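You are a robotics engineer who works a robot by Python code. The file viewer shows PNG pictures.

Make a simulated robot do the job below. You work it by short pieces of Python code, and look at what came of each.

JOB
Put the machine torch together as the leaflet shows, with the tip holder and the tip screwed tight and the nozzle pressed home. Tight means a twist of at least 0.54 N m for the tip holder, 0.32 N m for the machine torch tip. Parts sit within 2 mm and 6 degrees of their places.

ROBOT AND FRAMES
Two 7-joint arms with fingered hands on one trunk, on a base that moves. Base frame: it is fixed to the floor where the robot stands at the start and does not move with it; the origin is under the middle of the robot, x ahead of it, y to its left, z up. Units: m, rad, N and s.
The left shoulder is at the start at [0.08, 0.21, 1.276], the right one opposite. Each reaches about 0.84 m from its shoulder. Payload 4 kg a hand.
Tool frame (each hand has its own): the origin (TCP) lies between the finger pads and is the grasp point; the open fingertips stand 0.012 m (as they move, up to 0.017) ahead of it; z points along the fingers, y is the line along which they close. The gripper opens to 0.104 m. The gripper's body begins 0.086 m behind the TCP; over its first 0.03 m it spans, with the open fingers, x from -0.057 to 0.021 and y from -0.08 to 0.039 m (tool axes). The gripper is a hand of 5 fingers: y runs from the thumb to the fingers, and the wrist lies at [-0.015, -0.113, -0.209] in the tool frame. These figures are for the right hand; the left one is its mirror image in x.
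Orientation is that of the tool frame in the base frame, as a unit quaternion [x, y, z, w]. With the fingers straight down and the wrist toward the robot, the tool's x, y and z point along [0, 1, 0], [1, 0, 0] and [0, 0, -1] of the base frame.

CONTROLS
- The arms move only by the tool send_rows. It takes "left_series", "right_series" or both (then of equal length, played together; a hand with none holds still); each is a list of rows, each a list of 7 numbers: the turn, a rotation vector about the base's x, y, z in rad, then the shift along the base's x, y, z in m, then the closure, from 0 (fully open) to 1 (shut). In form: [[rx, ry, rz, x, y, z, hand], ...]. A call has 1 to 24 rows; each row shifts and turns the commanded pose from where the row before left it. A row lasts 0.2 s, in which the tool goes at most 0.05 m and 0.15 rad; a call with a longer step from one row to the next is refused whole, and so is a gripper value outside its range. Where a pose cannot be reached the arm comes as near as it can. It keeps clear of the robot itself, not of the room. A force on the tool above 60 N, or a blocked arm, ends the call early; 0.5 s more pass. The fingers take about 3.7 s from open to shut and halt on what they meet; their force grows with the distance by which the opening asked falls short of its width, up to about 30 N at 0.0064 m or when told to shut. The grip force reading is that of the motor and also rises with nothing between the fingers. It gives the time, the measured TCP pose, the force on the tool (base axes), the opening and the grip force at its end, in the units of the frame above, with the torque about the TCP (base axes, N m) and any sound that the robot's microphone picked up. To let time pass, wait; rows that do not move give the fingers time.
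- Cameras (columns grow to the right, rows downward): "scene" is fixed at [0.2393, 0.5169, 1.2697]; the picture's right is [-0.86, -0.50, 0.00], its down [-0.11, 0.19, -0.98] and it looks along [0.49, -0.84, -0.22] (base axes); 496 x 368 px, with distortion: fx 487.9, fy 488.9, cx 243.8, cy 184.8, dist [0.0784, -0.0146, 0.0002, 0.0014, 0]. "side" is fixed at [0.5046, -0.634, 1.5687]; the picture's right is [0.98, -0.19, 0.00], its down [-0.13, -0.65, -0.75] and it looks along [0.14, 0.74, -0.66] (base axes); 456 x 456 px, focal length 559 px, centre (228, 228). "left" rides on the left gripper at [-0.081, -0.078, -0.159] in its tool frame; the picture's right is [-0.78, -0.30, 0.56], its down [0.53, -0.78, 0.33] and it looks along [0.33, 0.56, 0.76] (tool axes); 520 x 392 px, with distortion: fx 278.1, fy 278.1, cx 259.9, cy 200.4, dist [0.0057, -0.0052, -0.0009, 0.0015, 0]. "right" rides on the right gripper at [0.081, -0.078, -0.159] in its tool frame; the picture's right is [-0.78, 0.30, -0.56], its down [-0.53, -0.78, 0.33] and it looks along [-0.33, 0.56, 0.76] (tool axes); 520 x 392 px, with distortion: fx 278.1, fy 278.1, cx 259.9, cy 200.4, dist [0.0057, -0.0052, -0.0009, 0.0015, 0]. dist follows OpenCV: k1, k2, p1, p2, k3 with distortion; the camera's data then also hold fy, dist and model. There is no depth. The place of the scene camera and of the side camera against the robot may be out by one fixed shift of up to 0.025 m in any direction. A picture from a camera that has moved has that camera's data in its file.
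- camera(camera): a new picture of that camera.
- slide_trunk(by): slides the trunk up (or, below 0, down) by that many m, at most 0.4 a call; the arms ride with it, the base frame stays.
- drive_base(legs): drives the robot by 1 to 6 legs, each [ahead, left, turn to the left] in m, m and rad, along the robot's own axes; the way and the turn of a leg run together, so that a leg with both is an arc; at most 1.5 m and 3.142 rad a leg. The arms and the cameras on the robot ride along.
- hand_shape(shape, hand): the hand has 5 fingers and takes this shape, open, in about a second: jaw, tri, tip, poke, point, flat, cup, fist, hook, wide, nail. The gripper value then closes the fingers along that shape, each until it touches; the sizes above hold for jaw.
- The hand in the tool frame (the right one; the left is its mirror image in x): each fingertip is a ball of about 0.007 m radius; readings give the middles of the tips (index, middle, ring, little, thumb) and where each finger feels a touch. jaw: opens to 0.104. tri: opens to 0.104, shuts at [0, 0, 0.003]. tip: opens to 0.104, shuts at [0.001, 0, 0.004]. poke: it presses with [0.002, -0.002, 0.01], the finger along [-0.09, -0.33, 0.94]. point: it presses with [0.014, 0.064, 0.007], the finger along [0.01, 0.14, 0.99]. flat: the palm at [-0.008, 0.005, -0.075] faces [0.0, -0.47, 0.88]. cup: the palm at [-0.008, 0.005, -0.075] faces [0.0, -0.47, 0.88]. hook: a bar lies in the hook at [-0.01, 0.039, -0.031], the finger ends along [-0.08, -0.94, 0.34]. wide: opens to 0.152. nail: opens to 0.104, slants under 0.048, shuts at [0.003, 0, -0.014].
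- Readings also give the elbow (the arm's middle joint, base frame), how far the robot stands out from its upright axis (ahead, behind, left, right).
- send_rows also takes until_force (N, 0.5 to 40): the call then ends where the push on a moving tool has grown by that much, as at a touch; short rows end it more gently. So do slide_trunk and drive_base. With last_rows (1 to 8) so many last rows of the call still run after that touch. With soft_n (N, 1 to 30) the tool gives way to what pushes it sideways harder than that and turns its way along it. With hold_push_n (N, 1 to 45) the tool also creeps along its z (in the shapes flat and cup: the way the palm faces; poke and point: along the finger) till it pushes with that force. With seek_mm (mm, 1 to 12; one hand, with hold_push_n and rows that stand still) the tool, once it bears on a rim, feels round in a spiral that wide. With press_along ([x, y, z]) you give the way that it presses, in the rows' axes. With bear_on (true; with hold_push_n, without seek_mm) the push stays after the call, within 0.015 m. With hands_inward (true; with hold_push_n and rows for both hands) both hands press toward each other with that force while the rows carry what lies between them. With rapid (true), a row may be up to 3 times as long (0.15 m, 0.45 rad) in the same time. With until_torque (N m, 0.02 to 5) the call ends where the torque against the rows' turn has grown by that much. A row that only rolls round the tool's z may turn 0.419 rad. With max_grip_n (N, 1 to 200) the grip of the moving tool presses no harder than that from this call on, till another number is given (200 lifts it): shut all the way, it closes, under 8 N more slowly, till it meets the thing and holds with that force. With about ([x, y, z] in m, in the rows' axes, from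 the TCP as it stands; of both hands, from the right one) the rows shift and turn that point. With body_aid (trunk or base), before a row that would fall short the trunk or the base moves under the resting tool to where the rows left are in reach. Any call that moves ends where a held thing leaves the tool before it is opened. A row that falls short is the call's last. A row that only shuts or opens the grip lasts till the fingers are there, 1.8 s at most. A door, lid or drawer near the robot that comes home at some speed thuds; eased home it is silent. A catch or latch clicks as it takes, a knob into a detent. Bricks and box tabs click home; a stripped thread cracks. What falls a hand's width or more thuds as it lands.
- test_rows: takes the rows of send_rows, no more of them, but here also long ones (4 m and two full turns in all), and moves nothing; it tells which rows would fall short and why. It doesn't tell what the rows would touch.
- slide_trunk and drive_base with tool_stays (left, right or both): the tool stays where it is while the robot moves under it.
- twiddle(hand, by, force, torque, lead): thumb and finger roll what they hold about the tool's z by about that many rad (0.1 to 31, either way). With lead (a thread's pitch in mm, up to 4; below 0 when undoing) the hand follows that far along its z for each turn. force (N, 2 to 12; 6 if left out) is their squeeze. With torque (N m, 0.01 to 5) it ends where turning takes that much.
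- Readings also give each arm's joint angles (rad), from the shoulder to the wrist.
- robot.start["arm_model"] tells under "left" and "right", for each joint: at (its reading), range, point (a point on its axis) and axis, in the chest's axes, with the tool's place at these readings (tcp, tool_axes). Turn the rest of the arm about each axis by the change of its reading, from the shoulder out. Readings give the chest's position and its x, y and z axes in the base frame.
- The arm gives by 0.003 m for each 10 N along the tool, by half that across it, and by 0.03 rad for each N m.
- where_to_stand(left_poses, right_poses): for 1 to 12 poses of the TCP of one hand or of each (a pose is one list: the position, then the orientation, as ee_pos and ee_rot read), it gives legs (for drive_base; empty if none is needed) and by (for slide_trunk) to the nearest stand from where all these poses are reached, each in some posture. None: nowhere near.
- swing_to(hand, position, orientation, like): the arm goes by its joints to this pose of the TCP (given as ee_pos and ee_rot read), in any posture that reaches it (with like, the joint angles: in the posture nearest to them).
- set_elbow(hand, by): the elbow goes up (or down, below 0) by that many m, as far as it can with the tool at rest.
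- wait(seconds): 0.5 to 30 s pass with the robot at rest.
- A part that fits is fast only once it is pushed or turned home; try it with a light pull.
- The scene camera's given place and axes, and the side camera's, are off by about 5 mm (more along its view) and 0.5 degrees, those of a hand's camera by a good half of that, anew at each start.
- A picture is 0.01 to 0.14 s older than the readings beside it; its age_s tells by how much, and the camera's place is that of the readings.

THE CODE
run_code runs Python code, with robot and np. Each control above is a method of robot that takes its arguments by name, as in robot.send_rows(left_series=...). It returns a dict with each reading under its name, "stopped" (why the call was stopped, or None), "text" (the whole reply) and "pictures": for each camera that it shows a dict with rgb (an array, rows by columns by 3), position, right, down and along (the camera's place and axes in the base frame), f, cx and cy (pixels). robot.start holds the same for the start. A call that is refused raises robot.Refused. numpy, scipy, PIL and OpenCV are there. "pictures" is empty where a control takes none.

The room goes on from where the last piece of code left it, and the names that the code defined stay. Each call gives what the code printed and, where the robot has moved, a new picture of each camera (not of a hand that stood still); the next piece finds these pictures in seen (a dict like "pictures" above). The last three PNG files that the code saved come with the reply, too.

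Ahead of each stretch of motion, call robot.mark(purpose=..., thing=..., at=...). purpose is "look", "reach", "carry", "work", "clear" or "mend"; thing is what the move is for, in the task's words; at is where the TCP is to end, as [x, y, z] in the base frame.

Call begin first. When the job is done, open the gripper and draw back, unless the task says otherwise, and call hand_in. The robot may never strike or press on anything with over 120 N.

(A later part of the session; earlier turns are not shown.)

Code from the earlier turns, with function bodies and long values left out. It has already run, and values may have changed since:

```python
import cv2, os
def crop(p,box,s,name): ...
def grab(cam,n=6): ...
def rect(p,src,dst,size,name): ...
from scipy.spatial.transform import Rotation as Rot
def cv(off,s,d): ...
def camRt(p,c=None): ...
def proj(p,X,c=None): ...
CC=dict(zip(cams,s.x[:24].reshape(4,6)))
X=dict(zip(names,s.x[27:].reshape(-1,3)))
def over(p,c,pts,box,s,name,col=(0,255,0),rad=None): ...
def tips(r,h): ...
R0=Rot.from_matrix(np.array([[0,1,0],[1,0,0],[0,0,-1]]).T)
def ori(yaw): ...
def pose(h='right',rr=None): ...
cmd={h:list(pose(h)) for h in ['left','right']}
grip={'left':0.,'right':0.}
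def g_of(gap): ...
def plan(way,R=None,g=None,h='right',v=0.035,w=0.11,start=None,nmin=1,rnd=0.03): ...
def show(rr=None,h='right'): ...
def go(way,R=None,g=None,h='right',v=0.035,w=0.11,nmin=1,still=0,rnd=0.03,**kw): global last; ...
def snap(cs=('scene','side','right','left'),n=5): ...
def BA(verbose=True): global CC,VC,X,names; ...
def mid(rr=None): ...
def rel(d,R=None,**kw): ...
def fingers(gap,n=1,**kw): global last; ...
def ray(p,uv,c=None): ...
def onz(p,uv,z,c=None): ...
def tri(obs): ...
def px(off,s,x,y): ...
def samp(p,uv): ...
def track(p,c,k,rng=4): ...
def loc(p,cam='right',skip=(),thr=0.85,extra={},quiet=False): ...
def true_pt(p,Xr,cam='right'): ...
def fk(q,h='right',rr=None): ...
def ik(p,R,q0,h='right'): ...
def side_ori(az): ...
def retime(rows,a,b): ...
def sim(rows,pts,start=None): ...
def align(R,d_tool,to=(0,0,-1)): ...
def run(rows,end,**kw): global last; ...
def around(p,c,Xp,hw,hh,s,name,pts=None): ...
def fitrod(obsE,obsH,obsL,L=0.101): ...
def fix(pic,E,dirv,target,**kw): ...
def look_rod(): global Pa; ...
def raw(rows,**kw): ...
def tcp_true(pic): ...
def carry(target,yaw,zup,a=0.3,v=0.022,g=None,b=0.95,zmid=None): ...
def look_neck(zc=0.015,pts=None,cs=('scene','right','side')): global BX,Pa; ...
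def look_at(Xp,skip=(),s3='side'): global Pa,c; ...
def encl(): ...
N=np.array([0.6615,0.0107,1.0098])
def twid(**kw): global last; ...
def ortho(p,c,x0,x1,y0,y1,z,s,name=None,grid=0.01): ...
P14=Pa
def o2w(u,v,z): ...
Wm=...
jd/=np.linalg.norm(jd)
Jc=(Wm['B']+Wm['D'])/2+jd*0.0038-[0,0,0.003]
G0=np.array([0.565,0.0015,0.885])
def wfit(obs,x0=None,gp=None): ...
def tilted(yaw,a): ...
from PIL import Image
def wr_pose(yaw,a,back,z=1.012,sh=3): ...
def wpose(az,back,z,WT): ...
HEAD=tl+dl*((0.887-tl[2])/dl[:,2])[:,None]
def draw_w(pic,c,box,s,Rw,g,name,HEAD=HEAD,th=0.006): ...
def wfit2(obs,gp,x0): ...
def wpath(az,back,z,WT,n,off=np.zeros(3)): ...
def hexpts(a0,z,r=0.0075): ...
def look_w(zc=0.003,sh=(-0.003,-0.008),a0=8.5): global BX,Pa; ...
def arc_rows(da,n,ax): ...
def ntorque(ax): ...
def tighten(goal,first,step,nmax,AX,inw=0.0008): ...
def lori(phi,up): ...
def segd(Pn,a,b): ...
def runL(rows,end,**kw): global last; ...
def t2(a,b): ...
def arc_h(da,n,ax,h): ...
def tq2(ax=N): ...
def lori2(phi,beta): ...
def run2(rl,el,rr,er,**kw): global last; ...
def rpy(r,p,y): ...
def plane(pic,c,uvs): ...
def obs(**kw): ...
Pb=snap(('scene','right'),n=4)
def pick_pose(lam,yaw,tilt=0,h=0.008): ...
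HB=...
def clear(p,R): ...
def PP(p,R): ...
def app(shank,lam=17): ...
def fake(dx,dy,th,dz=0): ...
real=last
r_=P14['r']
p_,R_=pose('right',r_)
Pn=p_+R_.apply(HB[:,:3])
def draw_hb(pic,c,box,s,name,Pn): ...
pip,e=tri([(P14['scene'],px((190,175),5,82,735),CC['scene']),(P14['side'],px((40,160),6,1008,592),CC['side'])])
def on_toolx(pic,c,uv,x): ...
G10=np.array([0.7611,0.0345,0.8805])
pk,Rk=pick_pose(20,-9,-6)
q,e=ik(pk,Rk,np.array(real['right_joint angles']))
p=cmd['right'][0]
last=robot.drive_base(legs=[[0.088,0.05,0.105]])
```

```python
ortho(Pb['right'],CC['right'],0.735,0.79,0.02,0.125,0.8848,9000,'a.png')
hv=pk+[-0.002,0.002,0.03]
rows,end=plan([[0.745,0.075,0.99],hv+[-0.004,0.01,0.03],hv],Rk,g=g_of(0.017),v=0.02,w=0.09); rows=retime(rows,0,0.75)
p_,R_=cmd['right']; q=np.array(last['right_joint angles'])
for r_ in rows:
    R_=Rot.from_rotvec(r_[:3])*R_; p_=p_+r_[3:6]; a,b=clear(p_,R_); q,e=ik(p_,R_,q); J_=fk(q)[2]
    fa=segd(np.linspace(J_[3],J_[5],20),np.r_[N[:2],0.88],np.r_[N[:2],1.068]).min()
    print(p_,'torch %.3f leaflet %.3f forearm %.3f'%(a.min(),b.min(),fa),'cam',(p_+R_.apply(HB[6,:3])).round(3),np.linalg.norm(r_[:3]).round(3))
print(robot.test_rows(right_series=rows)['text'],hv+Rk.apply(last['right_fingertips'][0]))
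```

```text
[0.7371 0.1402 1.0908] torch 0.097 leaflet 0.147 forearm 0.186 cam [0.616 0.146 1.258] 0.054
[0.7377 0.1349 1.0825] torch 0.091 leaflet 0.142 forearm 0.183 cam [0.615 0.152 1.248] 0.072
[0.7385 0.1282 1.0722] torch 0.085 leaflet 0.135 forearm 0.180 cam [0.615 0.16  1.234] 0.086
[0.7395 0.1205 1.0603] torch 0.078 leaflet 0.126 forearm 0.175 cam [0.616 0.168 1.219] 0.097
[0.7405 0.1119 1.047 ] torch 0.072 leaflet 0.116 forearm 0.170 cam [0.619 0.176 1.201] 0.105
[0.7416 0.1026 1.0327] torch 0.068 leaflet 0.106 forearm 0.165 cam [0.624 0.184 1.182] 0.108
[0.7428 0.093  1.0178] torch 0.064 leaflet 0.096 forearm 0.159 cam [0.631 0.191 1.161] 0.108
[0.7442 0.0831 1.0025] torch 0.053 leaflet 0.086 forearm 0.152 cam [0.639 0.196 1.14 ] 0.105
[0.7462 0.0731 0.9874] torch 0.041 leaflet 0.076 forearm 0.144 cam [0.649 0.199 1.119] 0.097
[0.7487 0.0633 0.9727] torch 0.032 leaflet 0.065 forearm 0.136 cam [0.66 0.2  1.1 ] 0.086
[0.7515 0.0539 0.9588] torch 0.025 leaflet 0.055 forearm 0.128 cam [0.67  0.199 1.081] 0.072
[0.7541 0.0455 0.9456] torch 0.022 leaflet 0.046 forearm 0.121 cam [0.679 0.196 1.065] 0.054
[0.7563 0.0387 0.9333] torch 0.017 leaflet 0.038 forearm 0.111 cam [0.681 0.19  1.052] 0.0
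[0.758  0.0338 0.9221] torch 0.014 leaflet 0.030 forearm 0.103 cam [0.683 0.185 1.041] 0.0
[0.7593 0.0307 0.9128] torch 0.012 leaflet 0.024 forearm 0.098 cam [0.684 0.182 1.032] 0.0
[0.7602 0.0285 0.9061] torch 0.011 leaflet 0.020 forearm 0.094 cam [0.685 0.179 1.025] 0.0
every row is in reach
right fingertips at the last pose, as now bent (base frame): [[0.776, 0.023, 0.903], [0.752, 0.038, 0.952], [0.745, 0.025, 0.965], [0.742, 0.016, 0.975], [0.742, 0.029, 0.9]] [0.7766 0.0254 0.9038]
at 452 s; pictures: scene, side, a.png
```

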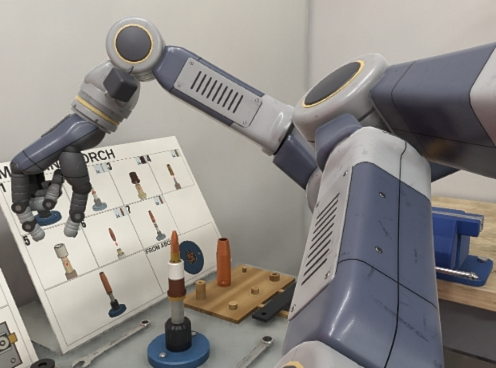

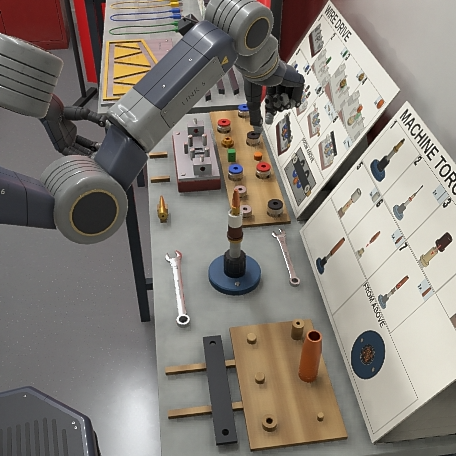

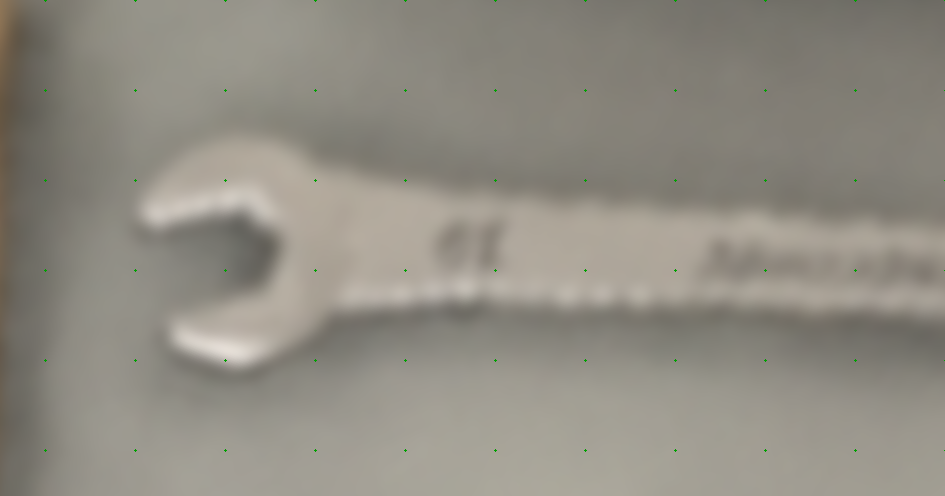

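```python
Pw0=Pb
last=robot.hand_shape(shape='nail',hand='right'); grip['right']=0
run(rows,end,max_grip_n=7)
def look_pick():
    global Pb
    Pb=snap(('scene','right','side'),n=4); c=loc(Pb['right'],skip=('ins','hold','dif','tip','w13','peg1','peg2')); Pb['right']['c']=c; print('true-read',tcp_true(Pb['right'])-pose()[0])
    tp=tips(last,'right')[[0,4]]; print(tp)
    Image.fromarray(Pb['right']['rgb']).crop((110,130,370,330)).resize((1040,800),Image.LANCZOS).save('a.png')
    around(Pb['scene'],CC['scene'],G10+[0,0,0.025],50,35,10,'b.png',[G10+[0,0,0.004]]+list(tp))
    around(Pb['side'],CC['side'],G10+[-0.03,0,0.06],65,60,8,'c.png',[G10+[0,0,0.004]]+list(tp))
look_pick()
```

```text
t 456.9 pos [0.7588 0.0246 0.9047] rpy [-20.32  -6.03  -8.74] F [-0.3, 0.0, -1.1] T [-0.02, -0.03, 0.02] gap 0.0172 gf 0.1 stop None
  idx [0.0031, 0.0159, -0.0138] th [0.0018, -0.0158, -0.015] q [-0.246, 0.874, -0.398, 0.761, -0.475, -1.292, 0.782]
   right joints allow a turn about the tool's z of [0.524, -1.571]
loc right [ 0.0039 -0.0031  0.0002  0.0006  0.0005 -0.0004] {'stand': [0.0, 0.0]}
true-read [-0.0013 -0.0009  0.001 ]
[[0.7744 0.03   0.9182]
 [0.7429 0.034  0.9164]]
b.png (64, 293, 164, 363) 10
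c.png (207, 175, 337, 295) 8
at 457 s; pictures: scene, right, side, a.png, b.png, c.png
```

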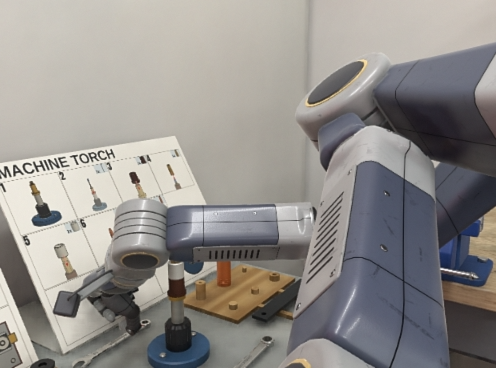

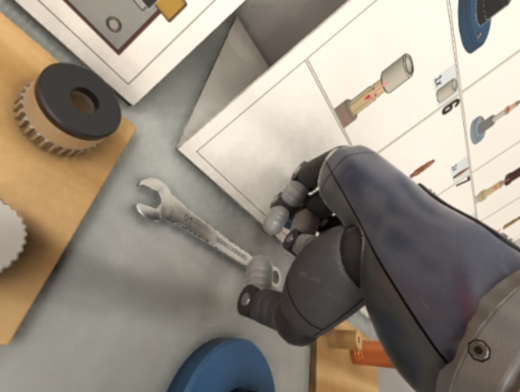

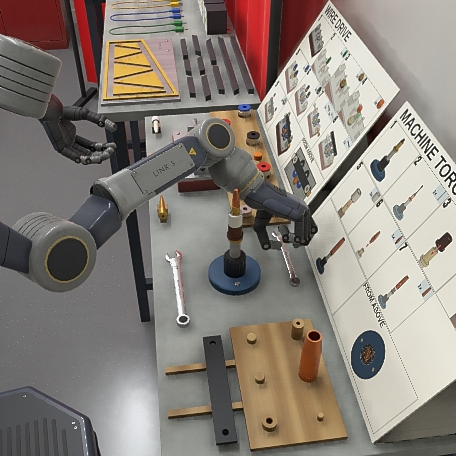

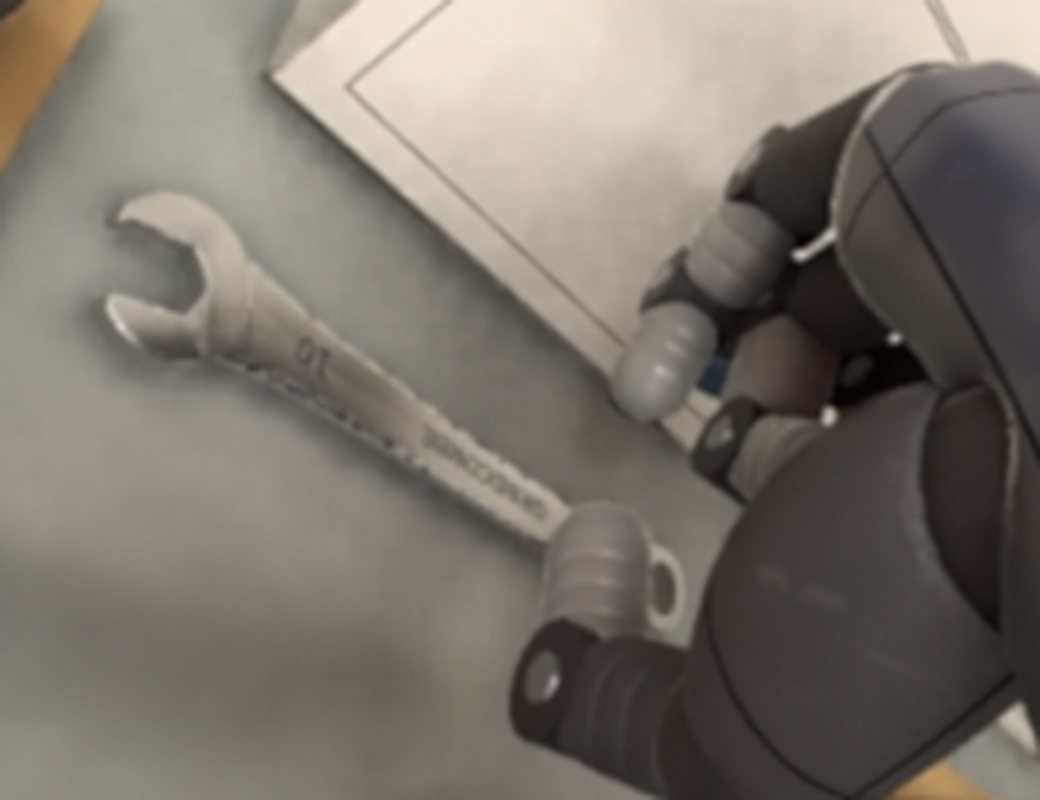

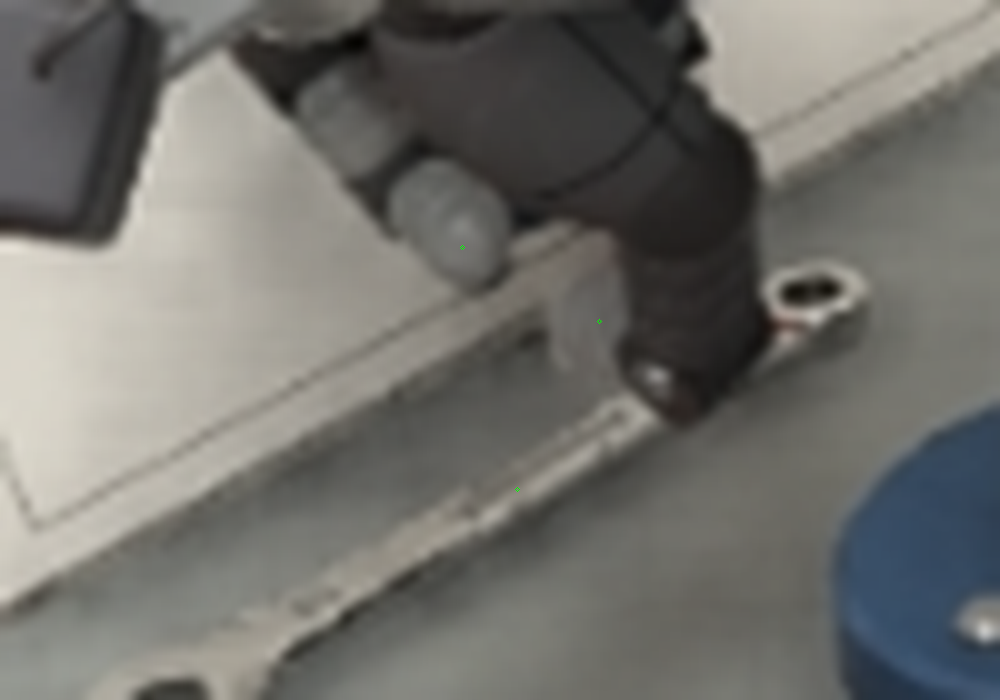

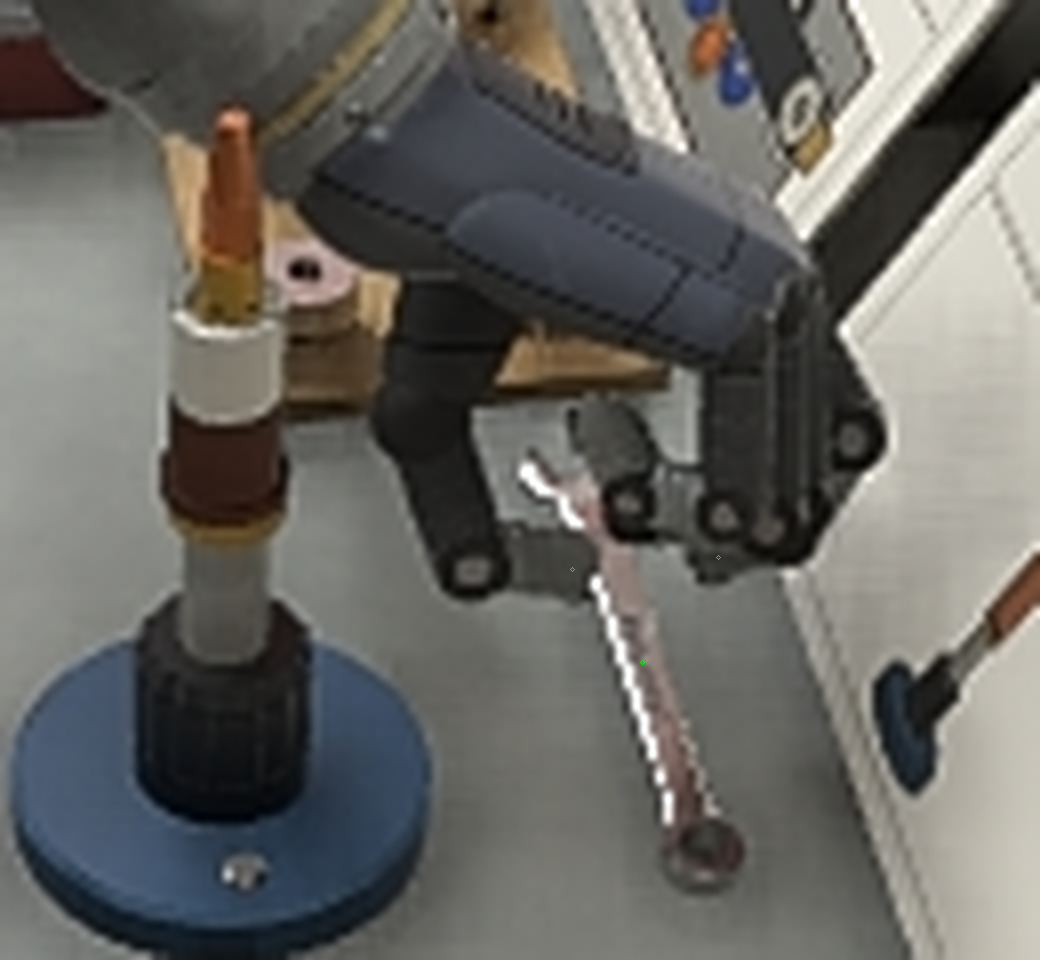

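```python
Pw1=Pb; pic=Pb['right']
for c in (CC['right'],pic['c']):
    a=onz(pic,[px((110,130),4,312,352),px((110,130),4,485,475),px((110,130),4,540,508)],0.8852,c); print(a,'corner',onz(pic,[px((110,130),4,273,75)],0.887,c))
    print('idx',tri([(pic,px((110,130),4,652,380),c),(Pb['scene'],px((64,293),10,462,237),CC['scene'])]))
    print('th',tri([(pic,px((110,130),4,600,553),c),(Pb['scene'],px((64,293),10,600,315),CC['scene']),(Pb['side'],px((207,175),8,565,562),CC['side'])]))
crop(pic,(128,168,208,238),13,'a.png')
```

```text
[[0.7653 0.0748 0.8852]
 [0.7623 0.0317 0.8852]
 [0.7622 0.0153 0.8852]] corner [[0.8029 0.0979 0.887 ]]
idx (array([0.7777, 0.0273, 0.9164]), array([ 0.38,  0.01, -0.15,  0.76]))
th (array([0.7434, 0.036 , 0.9166]), array([ 0.51,  0.66, -1.29,  1.06,  0.87,  0.01]))
[[0.7647 0.0732 0.8852]
 [0.7616 0.0297 0.8852]
 [0.7615 0.0131 0.8852]] corner [[0.8025 0.0963 0.887 ]]
idx (array([0.7742, 0.0302, 0.9199]), array([ 0.03,  0.  , -0.01,  0.06]))
th (array([0.7423, 0.0354, 0.9175]), array([ 0.21,  0.28, -0.49,  0.48,  0.42, -0.05]))
at 457 s; pictures: a.png
```

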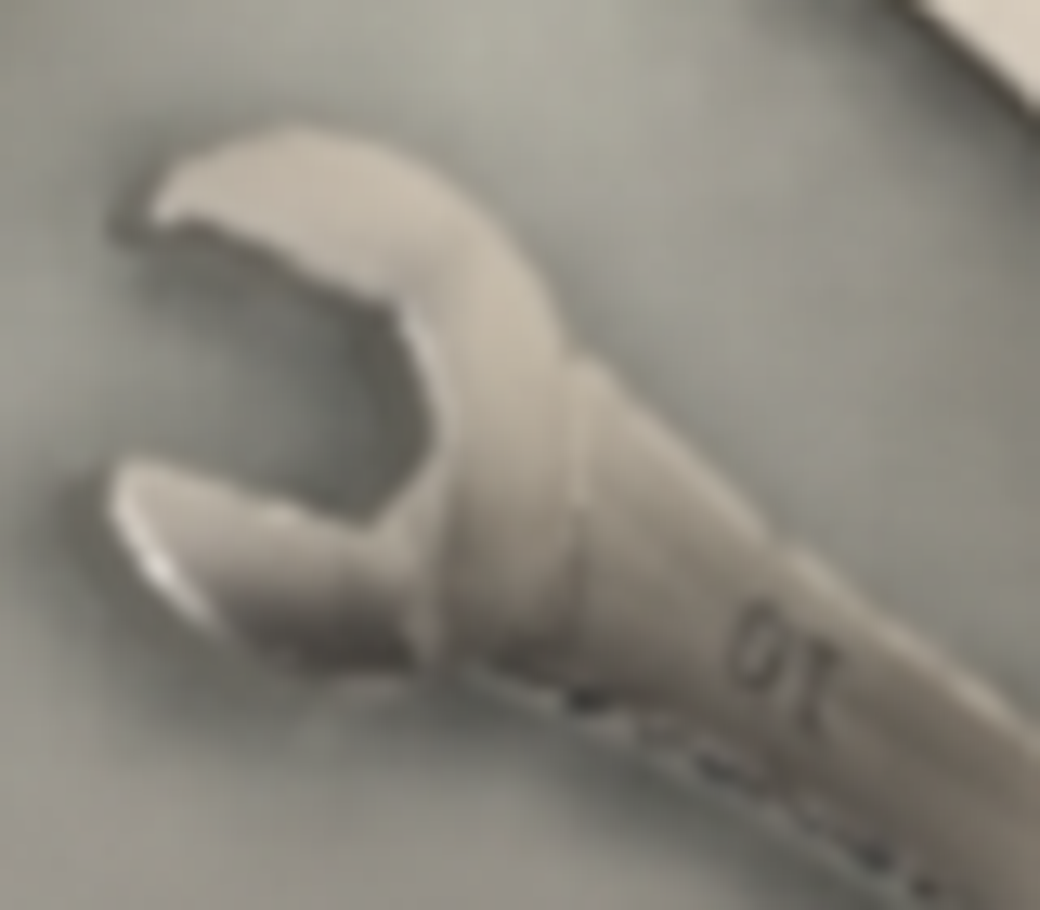

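```python
c=pic['c']; zt=0.885
W13m=(dict(Wm),Jc.copy(),jd.copy(),G0.copy(),HEAD.copy())
f_=lambda x,y,z=zt: onz(pic,[px((128,168),13,x,y)],z,c)[0]
Wm=dict(A=f_(158,212),B=f_(398,305),C=f_(445,445),D=f_(368,530),E=f_(128,458),T=f_(785,668,0.8848),Rg=X['w8'].copy())
HEAD10=np.array([f_(*q) for q in [(158,212),(180,172),(290,127),(380,143),(460,190),(530,270),(570,360),(580,480),(560,610),(470,660),(330,670),(230,645),(150,580),(110,510),(128,458),(368,530),(445,445),(398,305)]])
jd=(Wm['A']-Wm['B'])+(Wm['E']-Wm['D']); jd/=np.linalg.norm(jd)
Jc=(Wm['B']+Wm['D'])/2+jd*0.003-[0,0,0.0022]; G0=np.array([0.7618,0.0345,0.8838])
print(Wm,Jc,np.degrees(np.arctan2(jd[1],jd[0])),np.linalg.norm(Wm['B']-Wm['D']),np.linalg.norm(Wm['A']-Wm['E']),(Wm['A']-Jc)@jd,(Wm['C']-Jc)@jd)
raw([[0,0,0,0.0004,0.0002,-0.004]]*3+[[0,0,0,0,0,-0.004]]*3,until_force=3)
look_pick()
```

```text
{'A': array([0.7672, 0.1091, 0.885 ]), 'B': array([0.7696, 0.0976, 0.885 ]), 'C': array([0.7649, 0.0932, 0.885 ]), 'D': array([0.7594, 0.0953, 0.885 ]), 'E': array([0.7568, 0.1063, 0.885 ]), 'T': array([0.7642, 0.0723, 0.8848]), 'Rg': array([ 0.757 , -0.0254,  0.8896])} [0.7639 0.0993 0.8828] 102.56535596077846 0.010514712018023715 0.010820736008441686 0.0087484933137919 -0.006242917350483351
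t 458.5 pos [0.7591 0.0269 0.881 ] rpy [-20.31  -6.01  -8.65] F [-0.8, 1.0, -0.7] T [0.0, 0.01, -0.02] gap 0.0172 gf 0.1 stop None
  idx [0.0031, 0.0159, -0.0138] th [0.0018, -0.0158, -0.015] q [-0.258, 0.867, -0.403, 0.686, -0.489, -1.23, 0.834]
   right joints allow a turn about the tool's z of [0.524, -1.571]
no marks
true-read [0. 0. 0.]
[[0.7747 0.0323 0.8945]
 [0.7432 0.0363 0.8927]]
b.png (64, 293, 164, 363) 10
c.png (207, 175, 337, 295) 8
at 458 s; pictures: scene, right, side, a.png, b.png, c.png
```

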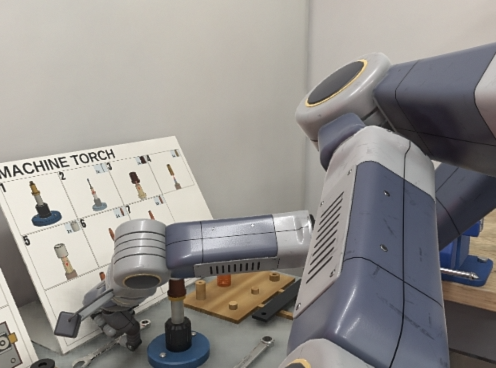

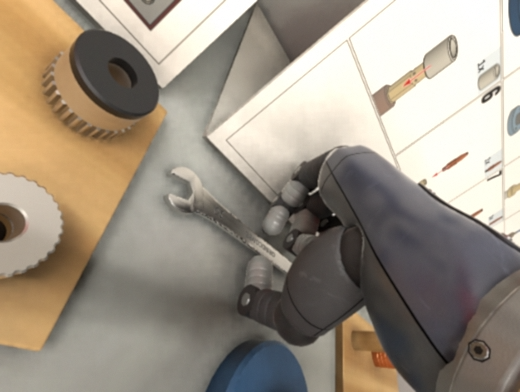

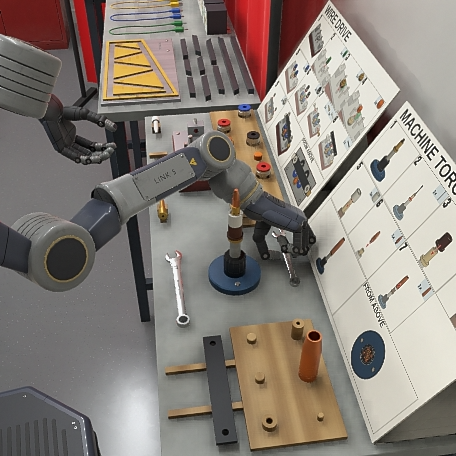

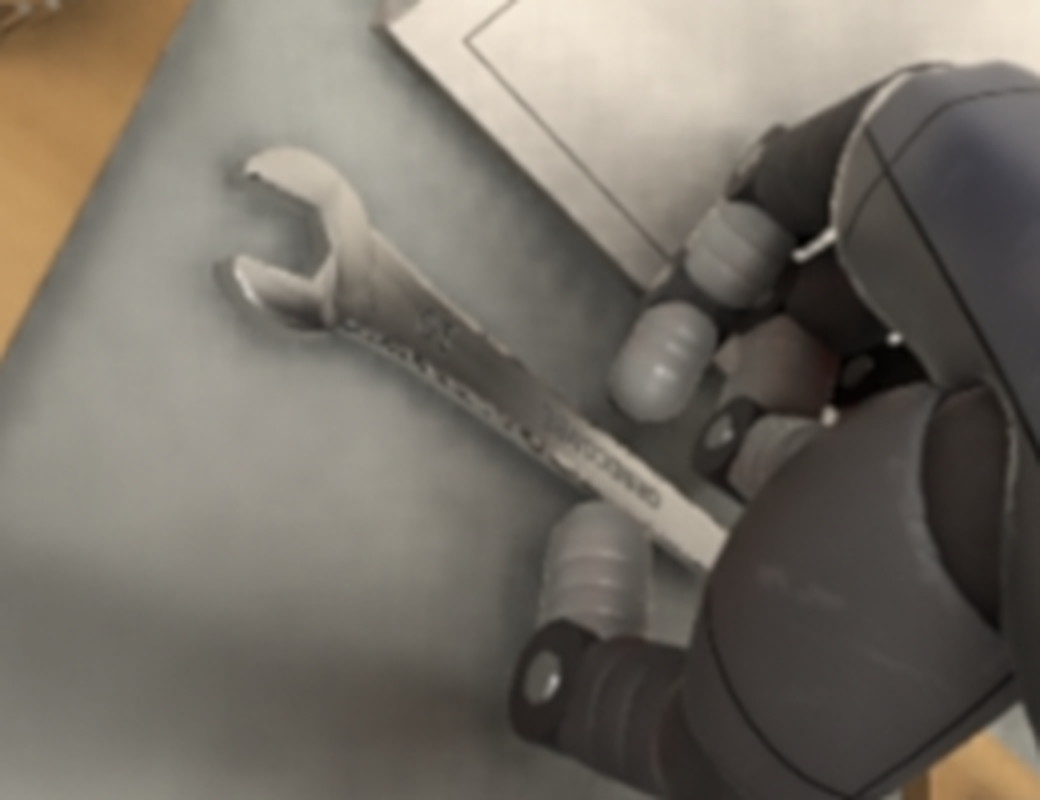

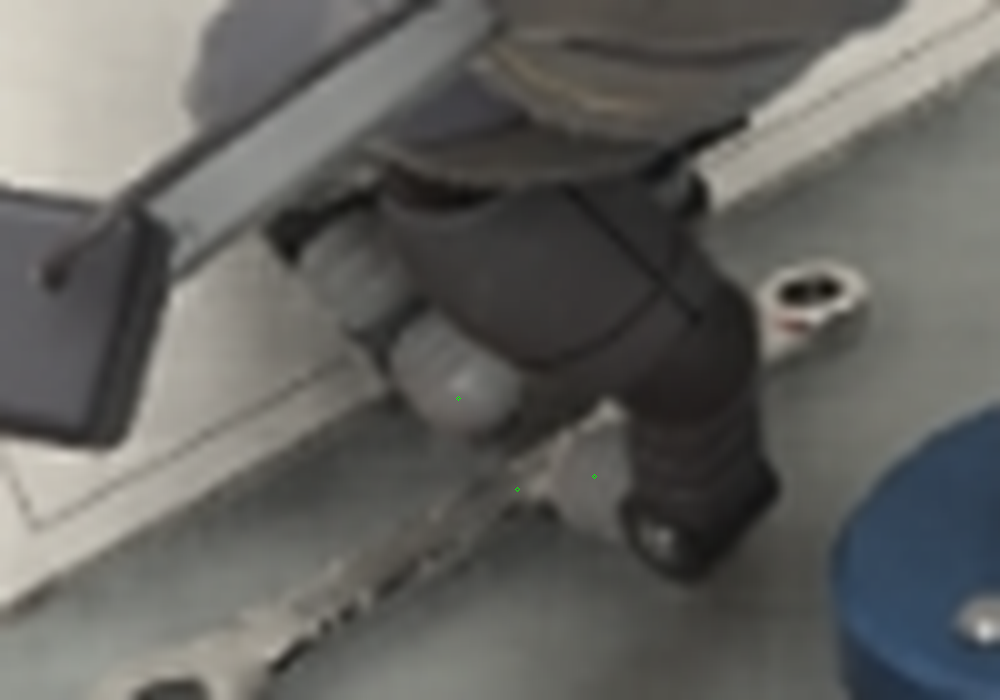

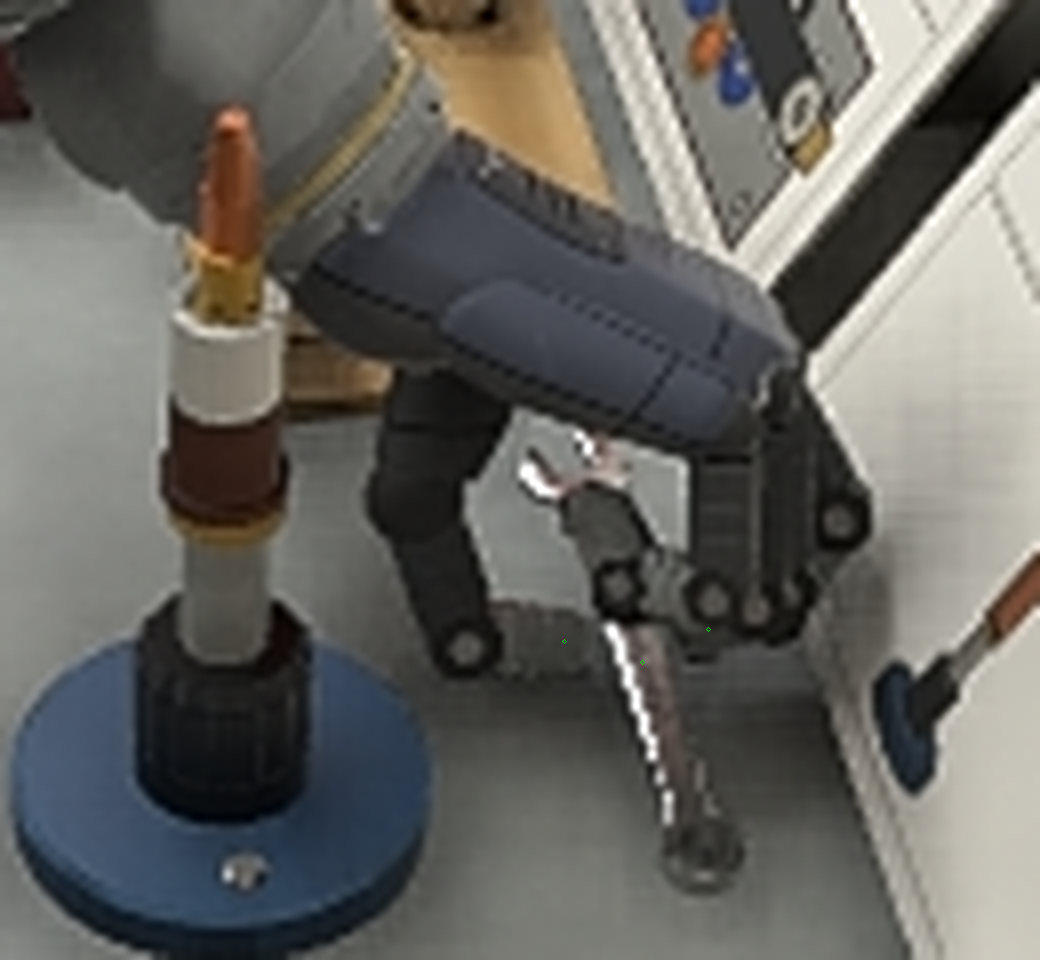

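```python
raw([[0,0,0,0.0007,0,0]]+[[0]*6]*5,hold_push_n=3,press_along=[0,0,-1])
print(tips(last,'right')[[0,4]])
assert pose()[0][2]<0.8775
raw([[0]*6+[1.0]]*7,hold_push_n=3,press_along=[0,0,-1],max_grip_n=6)
pp,RR=pose(); print(tips(last,'right')[[0,4]],[pp+RR.apply(t) for t in last['right_touch'] if t])
look_pick()
```

```text
t 460.0 pos [0.7599 0.0283 0.8772] rpy [-20.15  -6.    -8.67] F [-1.4, 0.4, 4.0] T [0.03, 0.08, 0.03] gap 0.0176 gf 0.0 stop None
  idx [0.0031, 0.0159, -0.0138] th [0.0018, -0.0158, -0.015] q [-0.264, 0.873, -0.403, 0.661, -0.489, -1.216, 0.846]
   left_mean force [0.25, 0.05, -0.02]
   right_mean force [-0.12, 0.22, 1.78]
   right_touch [None, None, None, None, [0.0071, -0.0183, -0.0083]]
   right joints allow a turn about the tool's z of [0.349, -1.571]
[[0.7755 0.0337 0.8907]
 [0.744  0.0377 0.8889]]
t 462.4 pos [0.76   0.0274 0.875 ] rpy [-20.15  -6.    -8.67] F [0.1, 0.7, 2.7] T [-0.01, 0.01, -0.01] gap 0.0082 gf 5.9 stop None
  idx [0.0029, 0.0111, -0.0141] th [0.0024, -0.0109, -0.016] q [-0.262, 0.873, -0.403, 0.66, -0.489, -1.213, 0.846]
   left_mean force [-0.04, -0.11, -0.4]
   right_mean force [-0.08, -0.44, 2.91]
   right_touch [[-0.0017, 0.0054, -0.0084], None, None, None, [0.0022, -0.0082, -0.01]]
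   right joints allow a turn about the tool's z of [0.349, -1.571]
[[0.7708 0.0334 0.8883]
 [0.749  0.0369 0.888 ]] [array([0.7646, 0.028 , 0.884 ]), array([0.7519, 0.0342, 0.8827])]
no marks
true-read [-0.  0.  0.]
[[0.7708 0.0334 0.8883]
 [0.749  0.0369 0.888 ]]
b.png (64, 293, 164, 363) 10
c.png (207, 175, 337, 295) 8
at 462 s; pictures: scene, right, side, a.png, b.png, c.png
```

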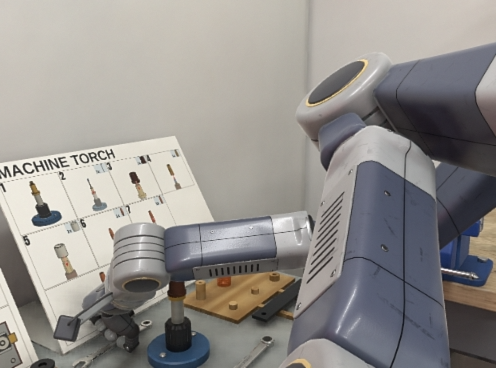

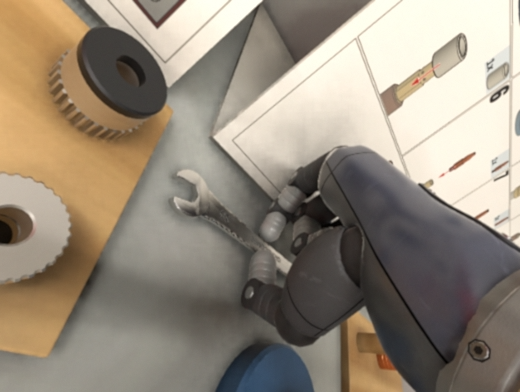

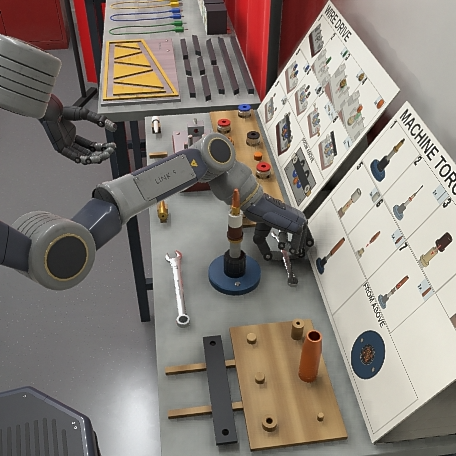

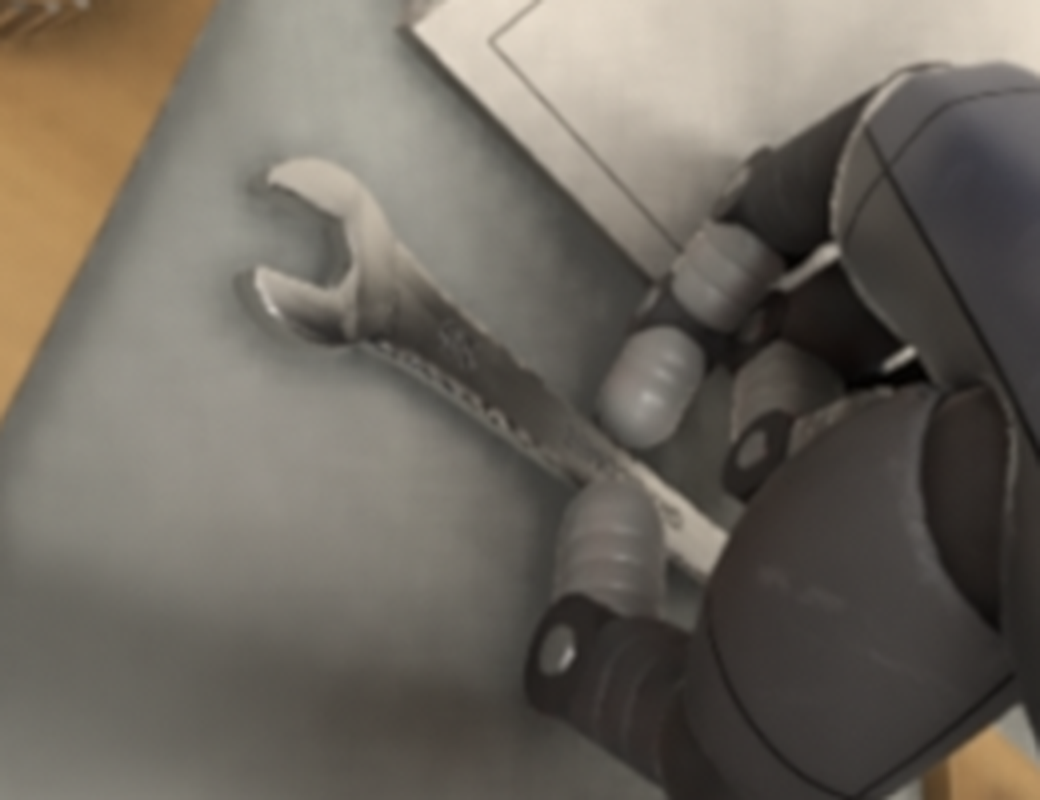

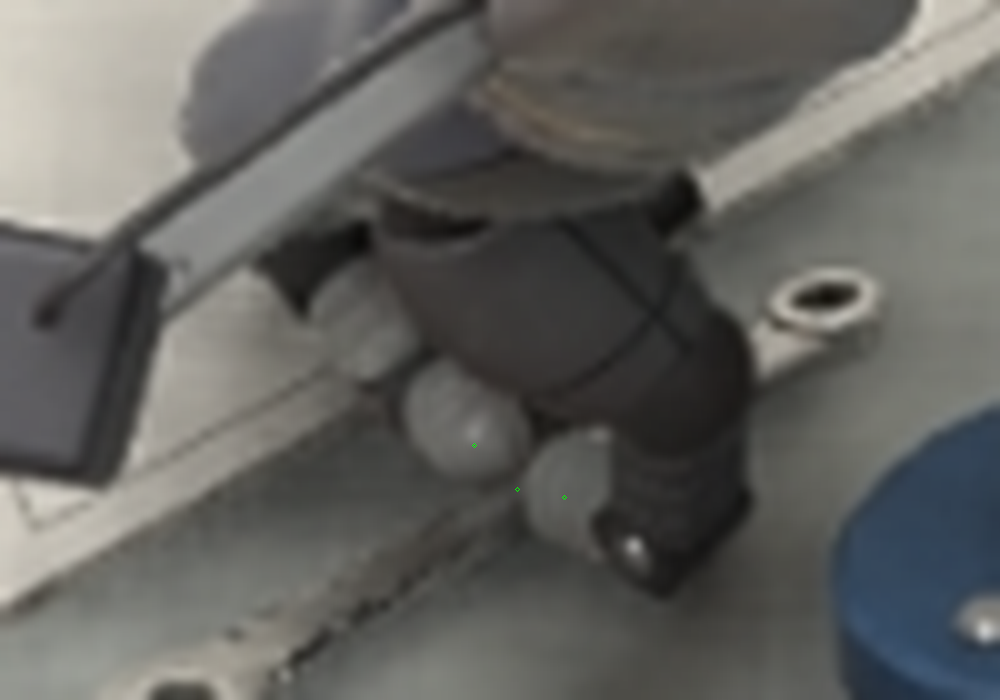

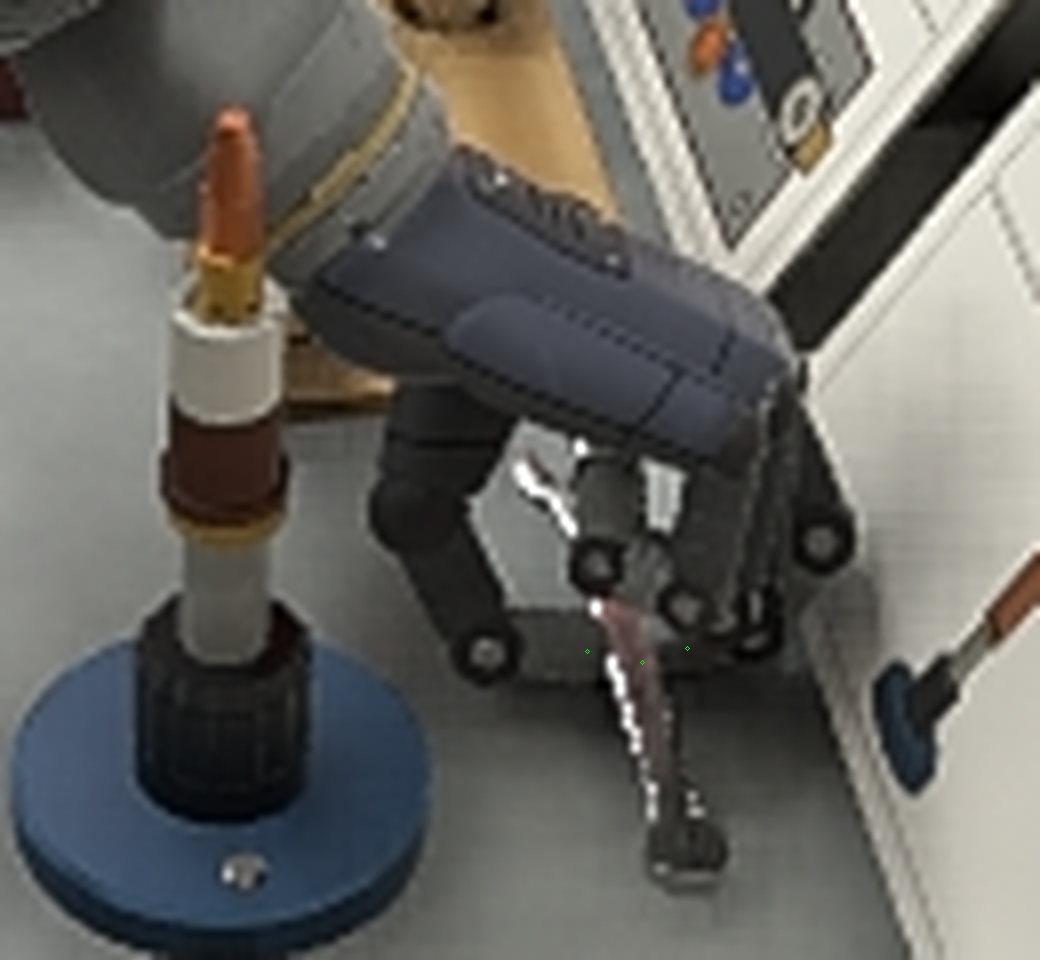

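```python
W10=[x for x in cmd['right']]
robot.mark(purpose='carry',thing='10 mm wrench',at=[0.665,-0.058,1.034])
raw([[0,0,0,-0.0003,0.0005,0.002]]+[[0,0,0,-0.0005,0.001,0.004]]*3+[[0,0,0,0,0,0.002]]+[[0]*6]*3)
pp,RR=pose(); print(tips(last,'right')[[0,4]],[pp+RR.apply(t) for t in last.get('right_touch',[]) if t])
look_pick()
```

```text
t 464.2 pos [0.7579 0.0314 0.8927] rpy [-20.15  -6.    -8.67] F [-0.1, 0.7, -1.5] T [-0.01, 0.0, -0.02] gap 0.006 gf 2.8 stop None
  idx [0.0044, 0.0093, -0.0121] th [0.0036, -0.0137, -0.0151] q [-0.265, 0.878, -0.4, 0.705, -0.483, -1.258, 0.822]
   left_mean force [-0.21, 0.0, -0.09]
   right_mean force [-0.06, -0.2, -0.27]
   right_touch [[-0.0005, 0.0044, -0.0065], None, None, None, [-0.001, -0.0082, -0.0078]]
   right joints allow a turn about the tool's z of [0.524, -1.571]
[[0.7673 0.0384 0.9035]
 [0.7444 0.0421 0.9041]] [array([0.7618, 0.0326, 0.8994]), array([0.7493, 0.0345, 0.8995])]
loc right [ 0.0018 -0.0032  0.0003  0.0006  0.0003 -0.0004] {'stand': [0.0, 0.0]}
true-read [-0.0006 -0.0007  0.0011]
[[0.7673 0.0384 0.9035]
 [0.7444 0.0421 0.9041]]
b.png (64, 293, 164, 363) 10
c.png (207, 175, 337, 295) 8
at 464 s; pictures: scene, right, side, a.png, b.png, c.png
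```

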